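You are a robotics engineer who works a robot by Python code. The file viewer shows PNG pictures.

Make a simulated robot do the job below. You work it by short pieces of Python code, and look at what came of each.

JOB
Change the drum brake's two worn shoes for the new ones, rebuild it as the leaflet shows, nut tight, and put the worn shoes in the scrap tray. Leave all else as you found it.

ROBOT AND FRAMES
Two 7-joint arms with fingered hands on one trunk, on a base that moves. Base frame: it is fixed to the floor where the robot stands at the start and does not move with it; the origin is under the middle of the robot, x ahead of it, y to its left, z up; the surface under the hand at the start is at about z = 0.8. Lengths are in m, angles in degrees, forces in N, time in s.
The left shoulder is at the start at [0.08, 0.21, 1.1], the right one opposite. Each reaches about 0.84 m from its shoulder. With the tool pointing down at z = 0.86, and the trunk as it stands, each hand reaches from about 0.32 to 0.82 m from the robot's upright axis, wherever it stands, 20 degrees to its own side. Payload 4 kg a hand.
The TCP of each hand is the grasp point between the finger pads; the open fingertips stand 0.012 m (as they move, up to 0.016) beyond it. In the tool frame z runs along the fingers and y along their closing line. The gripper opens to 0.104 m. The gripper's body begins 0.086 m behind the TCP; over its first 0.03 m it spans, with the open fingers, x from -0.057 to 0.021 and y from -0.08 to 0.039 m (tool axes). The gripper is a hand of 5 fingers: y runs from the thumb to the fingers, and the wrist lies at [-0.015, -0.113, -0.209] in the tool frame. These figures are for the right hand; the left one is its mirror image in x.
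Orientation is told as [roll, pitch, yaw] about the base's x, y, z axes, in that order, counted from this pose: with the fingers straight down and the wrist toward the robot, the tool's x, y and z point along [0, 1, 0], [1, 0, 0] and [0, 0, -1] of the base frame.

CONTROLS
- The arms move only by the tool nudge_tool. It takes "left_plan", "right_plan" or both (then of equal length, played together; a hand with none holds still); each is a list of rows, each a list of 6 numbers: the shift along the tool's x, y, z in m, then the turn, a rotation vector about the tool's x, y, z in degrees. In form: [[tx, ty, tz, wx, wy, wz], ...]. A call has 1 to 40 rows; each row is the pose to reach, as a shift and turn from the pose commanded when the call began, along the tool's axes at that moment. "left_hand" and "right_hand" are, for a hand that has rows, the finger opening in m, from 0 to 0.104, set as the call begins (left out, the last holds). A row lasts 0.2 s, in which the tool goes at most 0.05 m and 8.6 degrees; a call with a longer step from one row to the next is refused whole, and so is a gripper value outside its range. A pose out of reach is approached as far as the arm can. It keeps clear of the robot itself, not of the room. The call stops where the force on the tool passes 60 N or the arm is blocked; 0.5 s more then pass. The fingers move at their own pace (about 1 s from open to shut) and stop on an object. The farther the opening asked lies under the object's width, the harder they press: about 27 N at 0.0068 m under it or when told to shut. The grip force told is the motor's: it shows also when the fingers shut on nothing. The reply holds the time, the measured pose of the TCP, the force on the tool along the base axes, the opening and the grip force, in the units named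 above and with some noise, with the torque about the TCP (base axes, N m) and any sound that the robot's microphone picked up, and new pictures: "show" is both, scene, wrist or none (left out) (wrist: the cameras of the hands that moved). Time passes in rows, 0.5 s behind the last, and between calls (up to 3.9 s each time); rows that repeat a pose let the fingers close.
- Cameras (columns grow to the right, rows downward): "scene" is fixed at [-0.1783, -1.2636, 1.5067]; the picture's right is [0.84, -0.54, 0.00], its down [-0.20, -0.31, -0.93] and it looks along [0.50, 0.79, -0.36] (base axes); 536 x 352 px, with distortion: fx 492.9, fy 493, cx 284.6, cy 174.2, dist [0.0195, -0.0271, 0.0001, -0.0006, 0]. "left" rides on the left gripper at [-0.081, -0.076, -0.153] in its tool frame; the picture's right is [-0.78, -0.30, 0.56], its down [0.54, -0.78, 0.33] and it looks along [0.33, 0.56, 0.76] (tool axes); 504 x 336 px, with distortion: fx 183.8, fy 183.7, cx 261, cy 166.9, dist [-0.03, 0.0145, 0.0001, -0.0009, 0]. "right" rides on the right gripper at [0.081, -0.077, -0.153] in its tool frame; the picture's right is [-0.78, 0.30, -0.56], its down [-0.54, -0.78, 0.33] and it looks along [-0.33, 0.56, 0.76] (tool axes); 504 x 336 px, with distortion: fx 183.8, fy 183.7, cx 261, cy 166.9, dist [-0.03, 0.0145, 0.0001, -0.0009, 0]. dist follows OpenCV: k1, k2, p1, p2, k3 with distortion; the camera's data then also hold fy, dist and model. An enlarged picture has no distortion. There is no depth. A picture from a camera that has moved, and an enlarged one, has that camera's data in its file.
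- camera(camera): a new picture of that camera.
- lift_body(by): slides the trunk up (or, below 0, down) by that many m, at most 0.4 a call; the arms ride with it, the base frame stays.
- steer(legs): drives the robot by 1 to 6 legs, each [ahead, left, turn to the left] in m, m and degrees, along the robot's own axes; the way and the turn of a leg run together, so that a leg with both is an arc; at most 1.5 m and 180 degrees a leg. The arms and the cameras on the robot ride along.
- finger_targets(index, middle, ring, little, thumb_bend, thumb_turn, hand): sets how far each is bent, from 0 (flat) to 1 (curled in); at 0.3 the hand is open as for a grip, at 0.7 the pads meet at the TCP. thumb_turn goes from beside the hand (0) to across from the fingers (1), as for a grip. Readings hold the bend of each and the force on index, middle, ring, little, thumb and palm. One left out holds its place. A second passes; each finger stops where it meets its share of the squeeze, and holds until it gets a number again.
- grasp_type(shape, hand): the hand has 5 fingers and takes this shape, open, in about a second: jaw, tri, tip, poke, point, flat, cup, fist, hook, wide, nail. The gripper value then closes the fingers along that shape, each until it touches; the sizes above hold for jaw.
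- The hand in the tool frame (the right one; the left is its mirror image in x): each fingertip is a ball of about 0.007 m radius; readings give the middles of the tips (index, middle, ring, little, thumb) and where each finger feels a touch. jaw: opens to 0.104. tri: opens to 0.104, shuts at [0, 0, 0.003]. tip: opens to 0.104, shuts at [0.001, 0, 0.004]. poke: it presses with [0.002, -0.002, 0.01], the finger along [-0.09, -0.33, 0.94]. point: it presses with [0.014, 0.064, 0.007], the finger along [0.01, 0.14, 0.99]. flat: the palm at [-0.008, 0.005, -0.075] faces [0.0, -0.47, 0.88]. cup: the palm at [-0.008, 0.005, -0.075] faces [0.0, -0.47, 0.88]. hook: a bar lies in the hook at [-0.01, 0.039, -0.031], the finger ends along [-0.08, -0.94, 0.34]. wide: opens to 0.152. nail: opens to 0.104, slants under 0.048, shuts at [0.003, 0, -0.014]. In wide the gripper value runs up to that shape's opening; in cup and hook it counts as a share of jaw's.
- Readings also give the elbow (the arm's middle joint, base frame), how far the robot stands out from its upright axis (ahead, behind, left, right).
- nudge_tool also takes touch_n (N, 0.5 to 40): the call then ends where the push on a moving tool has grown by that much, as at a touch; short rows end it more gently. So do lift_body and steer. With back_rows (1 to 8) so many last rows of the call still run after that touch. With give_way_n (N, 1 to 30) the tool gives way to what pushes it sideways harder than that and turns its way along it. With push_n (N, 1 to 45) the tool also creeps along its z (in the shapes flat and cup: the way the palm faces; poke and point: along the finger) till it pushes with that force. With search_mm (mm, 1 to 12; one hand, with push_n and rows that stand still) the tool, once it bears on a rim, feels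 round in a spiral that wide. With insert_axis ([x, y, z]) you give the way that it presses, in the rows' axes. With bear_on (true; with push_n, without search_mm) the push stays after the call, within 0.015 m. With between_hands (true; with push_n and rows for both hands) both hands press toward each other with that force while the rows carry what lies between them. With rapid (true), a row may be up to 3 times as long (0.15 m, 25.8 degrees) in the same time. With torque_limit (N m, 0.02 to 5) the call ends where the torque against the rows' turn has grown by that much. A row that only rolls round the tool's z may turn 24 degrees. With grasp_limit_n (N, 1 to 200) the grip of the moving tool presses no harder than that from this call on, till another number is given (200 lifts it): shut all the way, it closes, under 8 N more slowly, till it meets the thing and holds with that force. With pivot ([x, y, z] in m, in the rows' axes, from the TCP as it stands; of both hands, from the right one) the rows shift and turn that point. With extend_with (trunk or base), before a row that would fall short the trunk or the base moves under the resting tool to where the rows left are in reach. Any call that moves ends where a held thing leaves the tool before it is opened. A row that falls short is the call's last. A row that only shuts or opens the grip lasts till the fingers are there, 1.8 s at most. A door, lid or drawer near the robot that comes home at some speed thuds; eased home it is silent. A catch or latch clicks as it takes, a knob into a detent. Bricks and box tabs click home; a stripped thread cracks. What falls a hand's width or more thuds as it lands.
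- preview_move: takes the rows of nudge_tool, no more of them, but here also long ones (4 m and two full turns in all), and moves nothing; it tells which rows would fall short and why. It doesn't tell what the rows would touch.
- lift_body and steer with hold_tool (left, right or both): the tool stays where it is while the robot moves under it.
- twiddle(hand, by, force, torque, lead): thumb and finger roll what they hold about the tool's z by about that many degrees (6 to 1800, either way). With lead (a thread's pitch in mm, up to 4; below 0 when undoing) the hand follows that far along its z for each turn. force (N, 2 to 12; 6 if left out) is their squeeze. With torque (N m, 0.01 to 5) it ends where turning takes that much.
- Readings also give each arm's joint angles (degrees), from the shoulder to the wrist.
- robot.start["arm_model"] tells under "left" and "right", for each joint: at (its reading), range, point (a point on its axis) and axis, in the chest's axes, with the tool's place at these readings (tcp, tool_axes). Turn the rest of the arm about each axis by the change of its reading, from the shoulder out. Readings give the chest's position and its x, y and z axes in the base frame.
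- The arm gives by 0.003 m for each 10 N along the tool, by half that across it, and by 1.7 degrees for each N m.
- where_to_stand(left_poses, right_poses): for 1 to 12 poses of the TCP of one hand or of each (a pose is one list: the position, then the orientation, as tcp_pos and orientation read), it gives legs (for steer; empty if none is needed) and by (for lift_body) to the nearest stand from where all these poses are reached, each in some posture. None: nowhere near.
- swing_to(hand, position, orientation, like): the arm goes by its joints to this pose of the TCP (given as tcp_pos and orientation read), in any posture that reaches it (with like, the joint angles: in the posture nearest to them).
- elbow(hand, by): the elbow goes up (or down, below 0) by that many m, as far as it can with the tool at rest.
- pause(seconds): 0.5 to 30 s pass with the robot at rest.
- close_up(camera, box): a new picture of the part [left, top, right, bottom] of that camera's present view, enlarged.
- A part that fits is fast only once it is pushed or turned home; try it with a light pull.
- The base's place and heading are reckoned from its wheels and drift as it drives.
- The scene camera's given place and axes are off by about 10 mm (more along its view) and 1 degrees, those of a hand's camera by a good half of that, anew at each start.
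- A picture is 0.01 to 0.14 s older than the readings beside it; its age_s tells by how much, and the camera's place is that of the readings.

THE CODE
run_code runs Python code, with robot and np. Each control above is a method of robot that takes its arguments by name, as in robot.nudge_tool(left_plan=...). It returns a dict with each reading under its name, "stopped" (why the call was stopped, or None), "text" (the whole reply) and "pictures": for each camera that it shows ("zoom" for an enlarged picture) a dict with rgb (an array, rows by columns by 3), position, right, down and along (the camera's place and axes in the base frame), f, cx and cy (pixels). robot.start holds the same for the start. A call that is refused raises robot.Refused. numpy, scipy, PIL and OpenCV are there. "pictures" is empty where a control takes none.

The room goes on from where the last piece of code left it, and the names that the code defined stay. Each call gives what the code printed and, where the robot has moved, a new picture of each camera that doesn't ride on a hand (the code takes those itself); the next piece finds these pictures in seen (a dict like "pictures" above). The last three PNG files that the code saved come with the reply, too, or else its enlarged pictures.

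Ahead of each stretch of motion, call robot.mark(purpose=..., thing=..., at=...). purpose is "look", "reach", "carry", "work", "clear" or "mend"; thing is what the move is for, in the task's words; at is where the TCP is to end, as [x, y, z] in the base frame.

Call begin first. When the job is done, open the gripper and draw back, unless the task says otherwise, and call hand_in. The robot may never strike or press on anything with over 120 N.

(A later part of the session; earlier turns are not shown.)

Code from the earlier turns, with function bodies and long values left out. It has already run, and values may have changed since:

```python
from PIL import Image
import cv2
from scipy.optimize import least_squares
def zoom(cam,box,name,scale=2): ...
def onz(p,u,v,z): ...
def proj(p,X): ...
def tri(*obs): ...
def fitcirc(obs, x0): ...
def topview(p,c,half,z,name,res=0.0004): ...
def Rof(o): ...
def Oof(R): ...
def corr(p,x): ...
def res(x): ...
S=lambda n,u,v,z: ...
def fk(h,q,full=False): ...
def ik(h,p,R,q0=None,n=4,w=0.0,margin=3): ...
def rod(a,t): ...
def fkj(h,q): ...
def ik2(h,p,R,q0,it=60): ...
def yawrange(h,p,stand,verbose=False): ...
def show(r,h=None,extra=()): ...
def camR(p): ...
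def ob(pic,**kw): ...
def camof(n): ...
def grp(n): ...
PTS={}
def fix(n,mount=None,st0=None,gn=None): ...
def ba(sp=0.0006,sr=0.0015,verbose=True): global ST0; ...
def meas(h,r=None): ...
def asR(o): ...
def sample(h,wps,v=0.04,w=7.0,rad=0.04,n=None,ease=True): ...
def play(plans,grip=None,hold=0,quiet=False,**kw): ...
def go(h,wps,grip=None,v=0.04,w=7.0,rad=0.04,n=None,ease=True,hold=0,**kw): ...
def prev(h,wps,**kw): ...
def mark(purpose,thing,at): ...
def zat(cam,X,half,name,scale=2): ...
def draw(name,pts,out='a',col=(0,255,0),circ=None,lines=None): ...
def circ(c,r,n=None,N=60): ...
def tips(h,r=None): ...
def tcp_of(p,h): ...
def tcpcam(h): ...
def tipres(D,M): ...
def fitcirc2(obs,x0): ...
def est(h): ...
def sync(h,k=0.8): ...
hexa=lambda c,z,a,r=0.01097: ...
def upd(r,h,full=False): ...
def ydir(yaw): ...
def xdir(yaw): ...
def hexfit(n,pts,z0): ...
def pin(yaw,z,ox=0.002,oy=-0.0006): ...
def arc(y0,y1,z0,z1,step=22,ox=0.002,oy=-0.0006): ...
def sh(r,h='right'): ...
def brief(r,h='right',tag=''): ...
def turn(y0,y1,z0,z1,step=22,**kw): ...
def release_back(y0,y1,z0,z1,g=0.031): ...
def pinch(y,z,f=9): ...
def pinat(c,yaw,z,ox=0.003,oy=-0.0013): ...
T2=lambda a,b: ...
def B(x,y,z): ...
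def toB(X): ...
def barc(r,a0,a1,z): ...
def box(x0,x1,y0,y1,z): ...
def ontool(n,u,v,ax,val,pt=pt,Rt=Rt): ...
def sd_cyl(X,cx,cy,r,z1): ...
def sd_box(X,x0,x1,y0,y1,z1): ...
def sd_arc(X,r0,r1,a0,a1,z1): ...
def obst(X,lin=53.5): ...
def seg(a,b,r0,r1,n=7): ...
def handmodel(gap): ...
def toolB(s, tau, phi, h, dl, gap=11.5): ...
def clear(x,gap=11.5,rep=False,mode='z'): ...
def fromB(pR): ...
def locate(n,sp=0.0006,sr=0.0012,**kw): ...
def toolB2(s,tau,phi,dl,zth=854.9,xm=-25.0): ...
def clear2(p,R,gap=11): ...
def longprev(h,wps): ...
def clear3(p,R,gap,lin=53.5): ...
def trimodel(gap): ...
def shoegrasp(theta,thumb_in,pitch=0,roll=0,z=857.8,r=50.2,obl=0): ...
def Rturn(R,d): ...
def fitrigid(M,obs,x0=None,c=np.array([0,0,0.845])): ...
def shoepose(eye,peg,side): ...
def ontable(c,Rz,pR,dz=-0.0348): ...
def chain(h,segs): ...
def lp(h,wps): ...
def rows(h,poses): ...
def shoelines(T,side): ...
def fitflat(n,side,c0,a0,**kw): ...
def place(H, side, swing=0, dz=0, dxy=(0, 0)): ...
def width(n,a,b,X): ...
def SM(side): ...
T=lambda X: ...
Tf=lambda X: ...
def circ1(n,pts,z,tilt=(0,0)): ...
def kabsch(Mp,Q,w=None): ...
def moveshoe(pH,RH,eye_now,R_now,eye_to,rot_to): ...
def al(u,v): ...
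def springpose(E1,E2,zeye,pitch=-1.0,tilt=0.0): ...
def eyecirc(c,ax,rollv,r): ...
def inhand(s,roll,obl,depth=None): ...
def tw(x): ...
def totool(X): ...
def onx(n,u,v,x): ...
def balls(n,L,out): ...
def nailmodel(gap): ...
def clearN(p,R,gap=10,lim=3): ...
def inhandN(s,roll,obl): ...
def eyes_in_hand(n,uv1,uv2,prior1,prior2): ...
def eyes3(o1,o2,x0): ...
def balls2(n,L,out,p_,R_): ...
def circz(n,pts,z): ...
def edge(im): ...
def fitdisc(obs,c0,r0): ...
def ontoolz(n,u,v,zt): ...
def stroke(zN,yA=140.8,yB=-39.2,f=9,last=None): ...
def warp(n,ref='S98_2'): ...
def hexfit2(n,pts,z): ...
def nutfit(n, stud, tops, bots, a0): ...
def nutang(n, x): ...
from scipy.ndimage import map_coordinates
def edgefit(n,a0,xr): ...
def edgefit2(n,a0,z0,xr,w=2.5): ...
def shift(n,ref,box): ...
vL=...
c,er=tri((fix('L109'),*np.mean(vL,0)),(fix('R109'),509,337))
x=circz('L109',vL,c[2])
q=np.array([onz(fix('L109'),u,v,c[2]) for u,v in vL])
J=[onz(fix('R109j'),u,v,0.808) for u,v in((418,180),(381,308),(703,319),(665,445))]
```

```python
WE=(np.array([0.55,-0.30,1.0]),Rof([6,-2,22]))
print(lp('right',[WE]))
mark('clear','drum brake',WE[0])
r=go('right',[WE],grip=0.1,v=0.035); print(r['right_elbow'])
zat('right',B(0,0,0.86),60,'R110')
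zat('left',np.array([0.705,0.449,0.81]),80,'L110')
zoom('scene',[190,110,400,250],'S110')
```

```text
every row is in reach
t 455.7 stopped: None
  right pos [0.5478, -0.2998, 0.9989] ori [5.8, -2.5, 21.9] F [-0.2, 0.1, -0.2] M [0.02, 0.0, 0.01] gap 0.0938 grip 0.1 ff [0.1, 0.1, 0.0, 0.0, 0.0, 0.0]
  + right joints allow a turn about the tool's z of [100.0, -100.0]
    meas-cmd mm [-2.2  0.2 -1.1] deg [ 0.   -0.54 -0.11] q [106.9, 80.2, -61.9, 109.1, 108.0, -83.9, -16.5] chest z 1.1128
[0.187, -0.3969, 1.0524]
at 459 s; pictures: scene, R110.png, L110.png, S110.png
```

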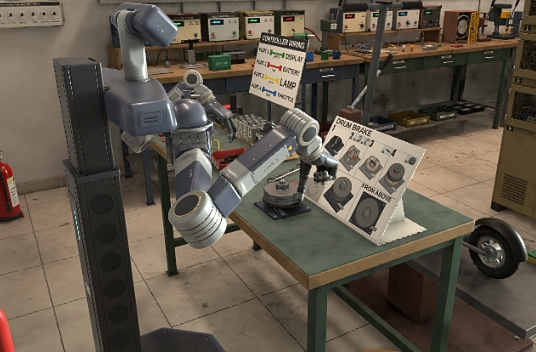

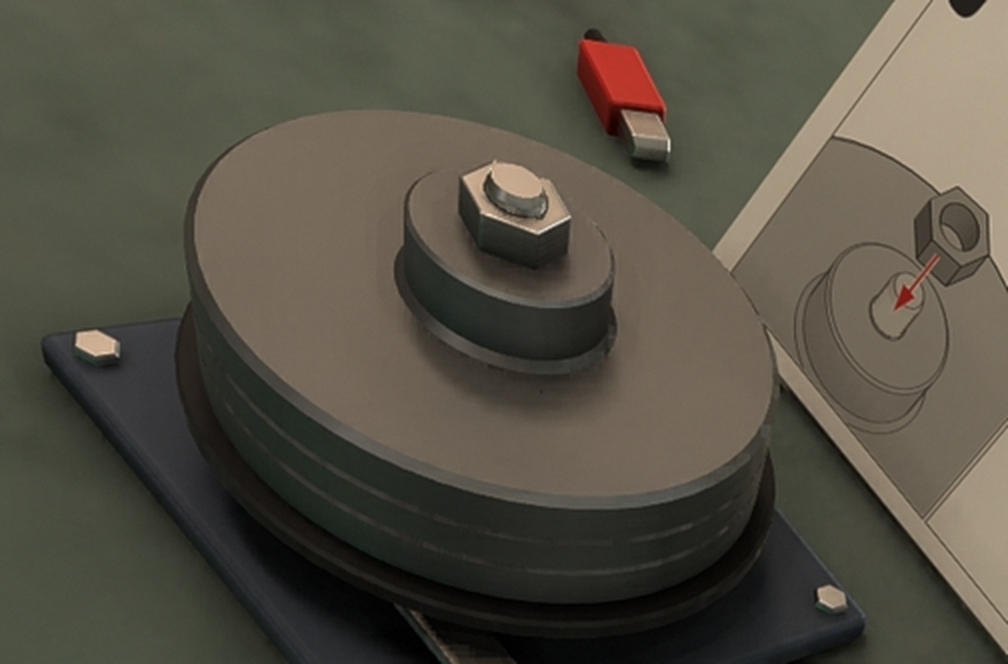

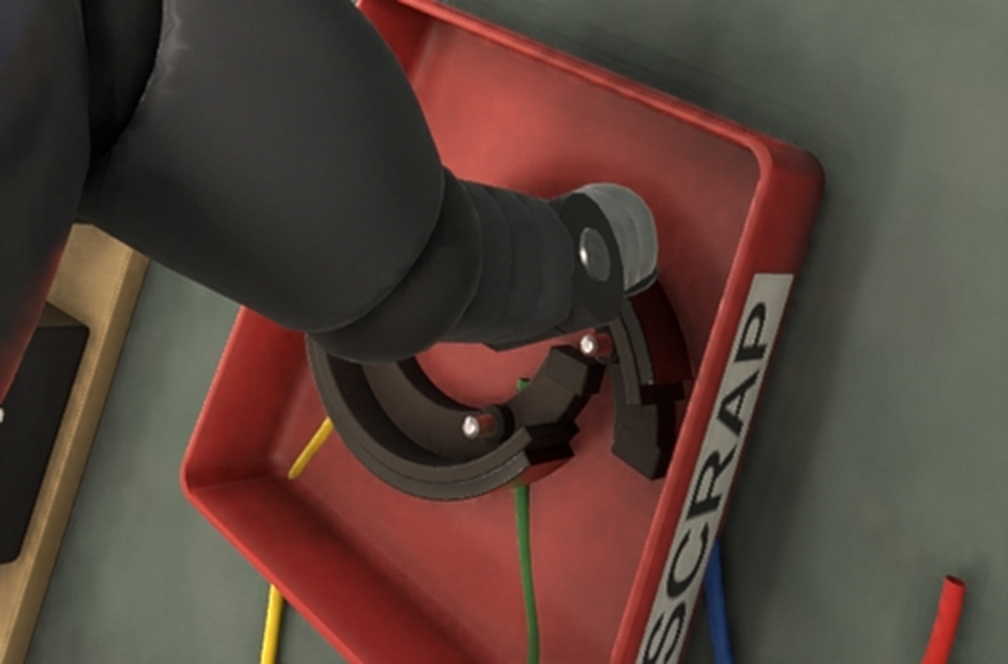

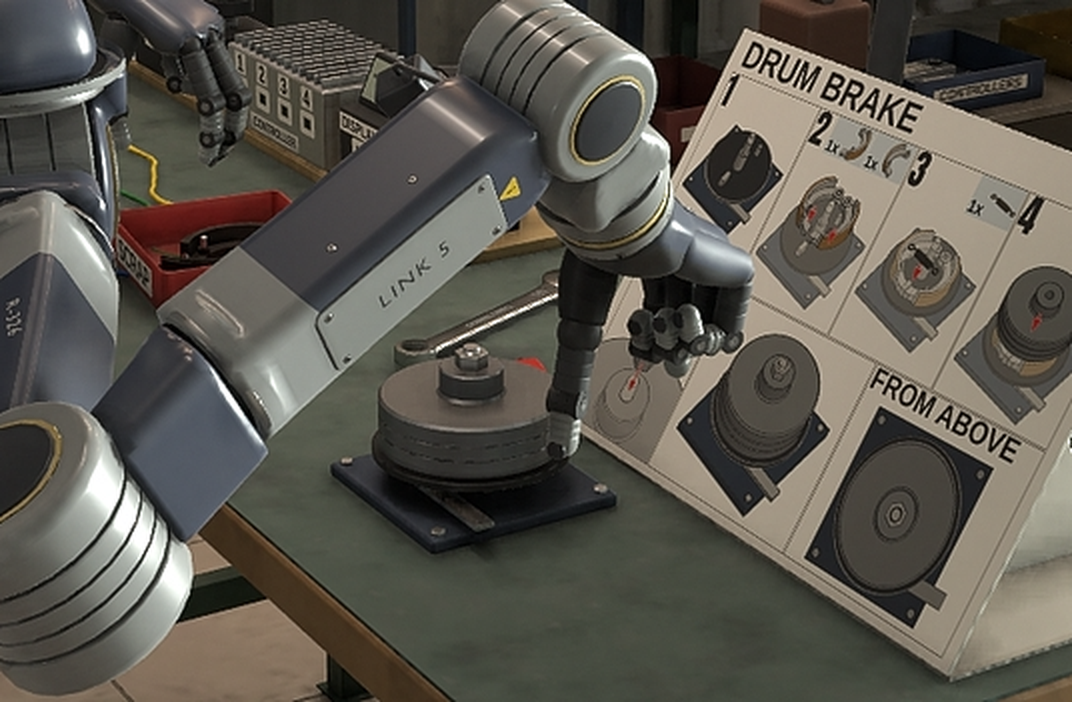

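```python
zoom('scene',[263,165,303,195],'S111')
edgefit2('S111',16,0.8982,(460,585)); edgefit2('S0n',-3,0.8982,(456,580))
ims=[warp(n)[280:500,400:640] for n in('S0n','S105','S111')]
Image.fromarray(np.hstack(ims)).resize((1440,440),Image.LANCZOS).save('a.png')
```

```text
S111 angle 17.2 top z mm 898.152 rms 1.02
S0n angle -3.5 top z mm 898.293 rms 0.86
at 461 s; pictures: S111.png, a.png
```

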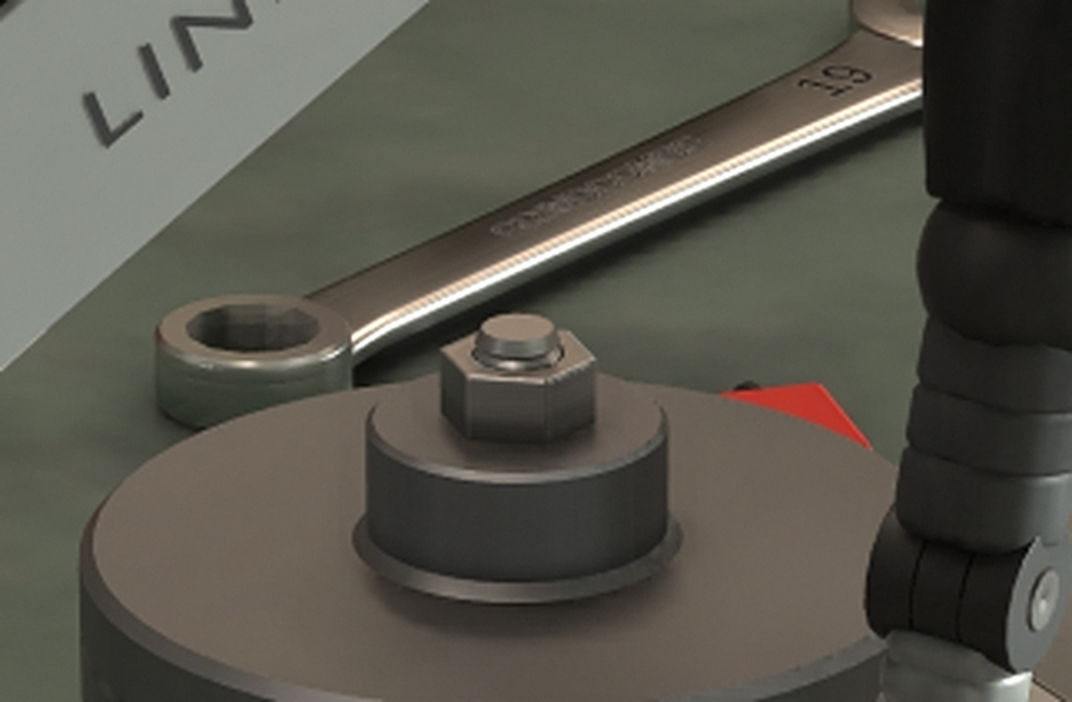

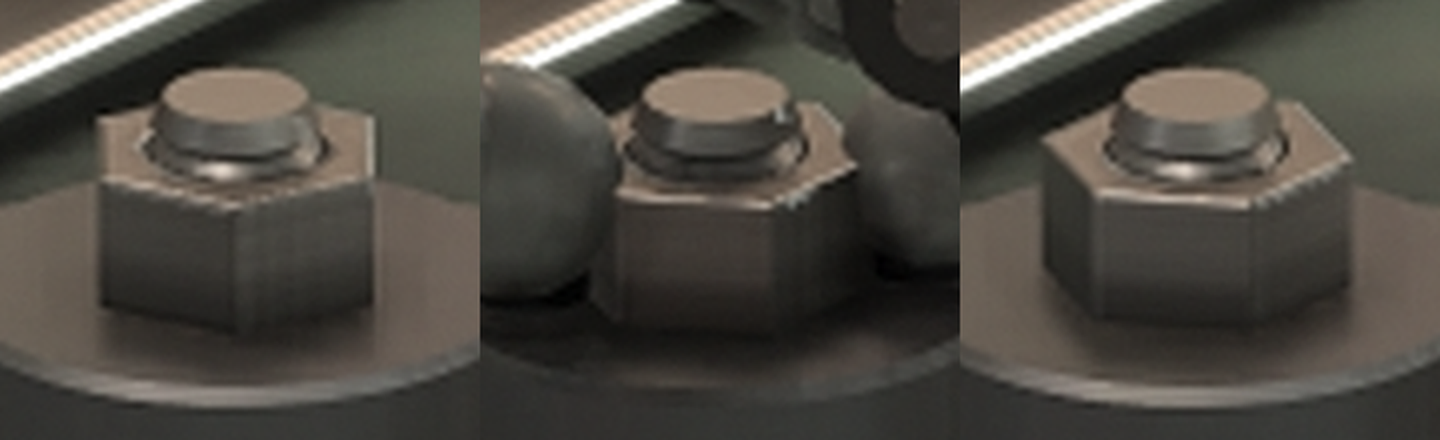

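Request:
hand_in()

```text
Handed in.
```

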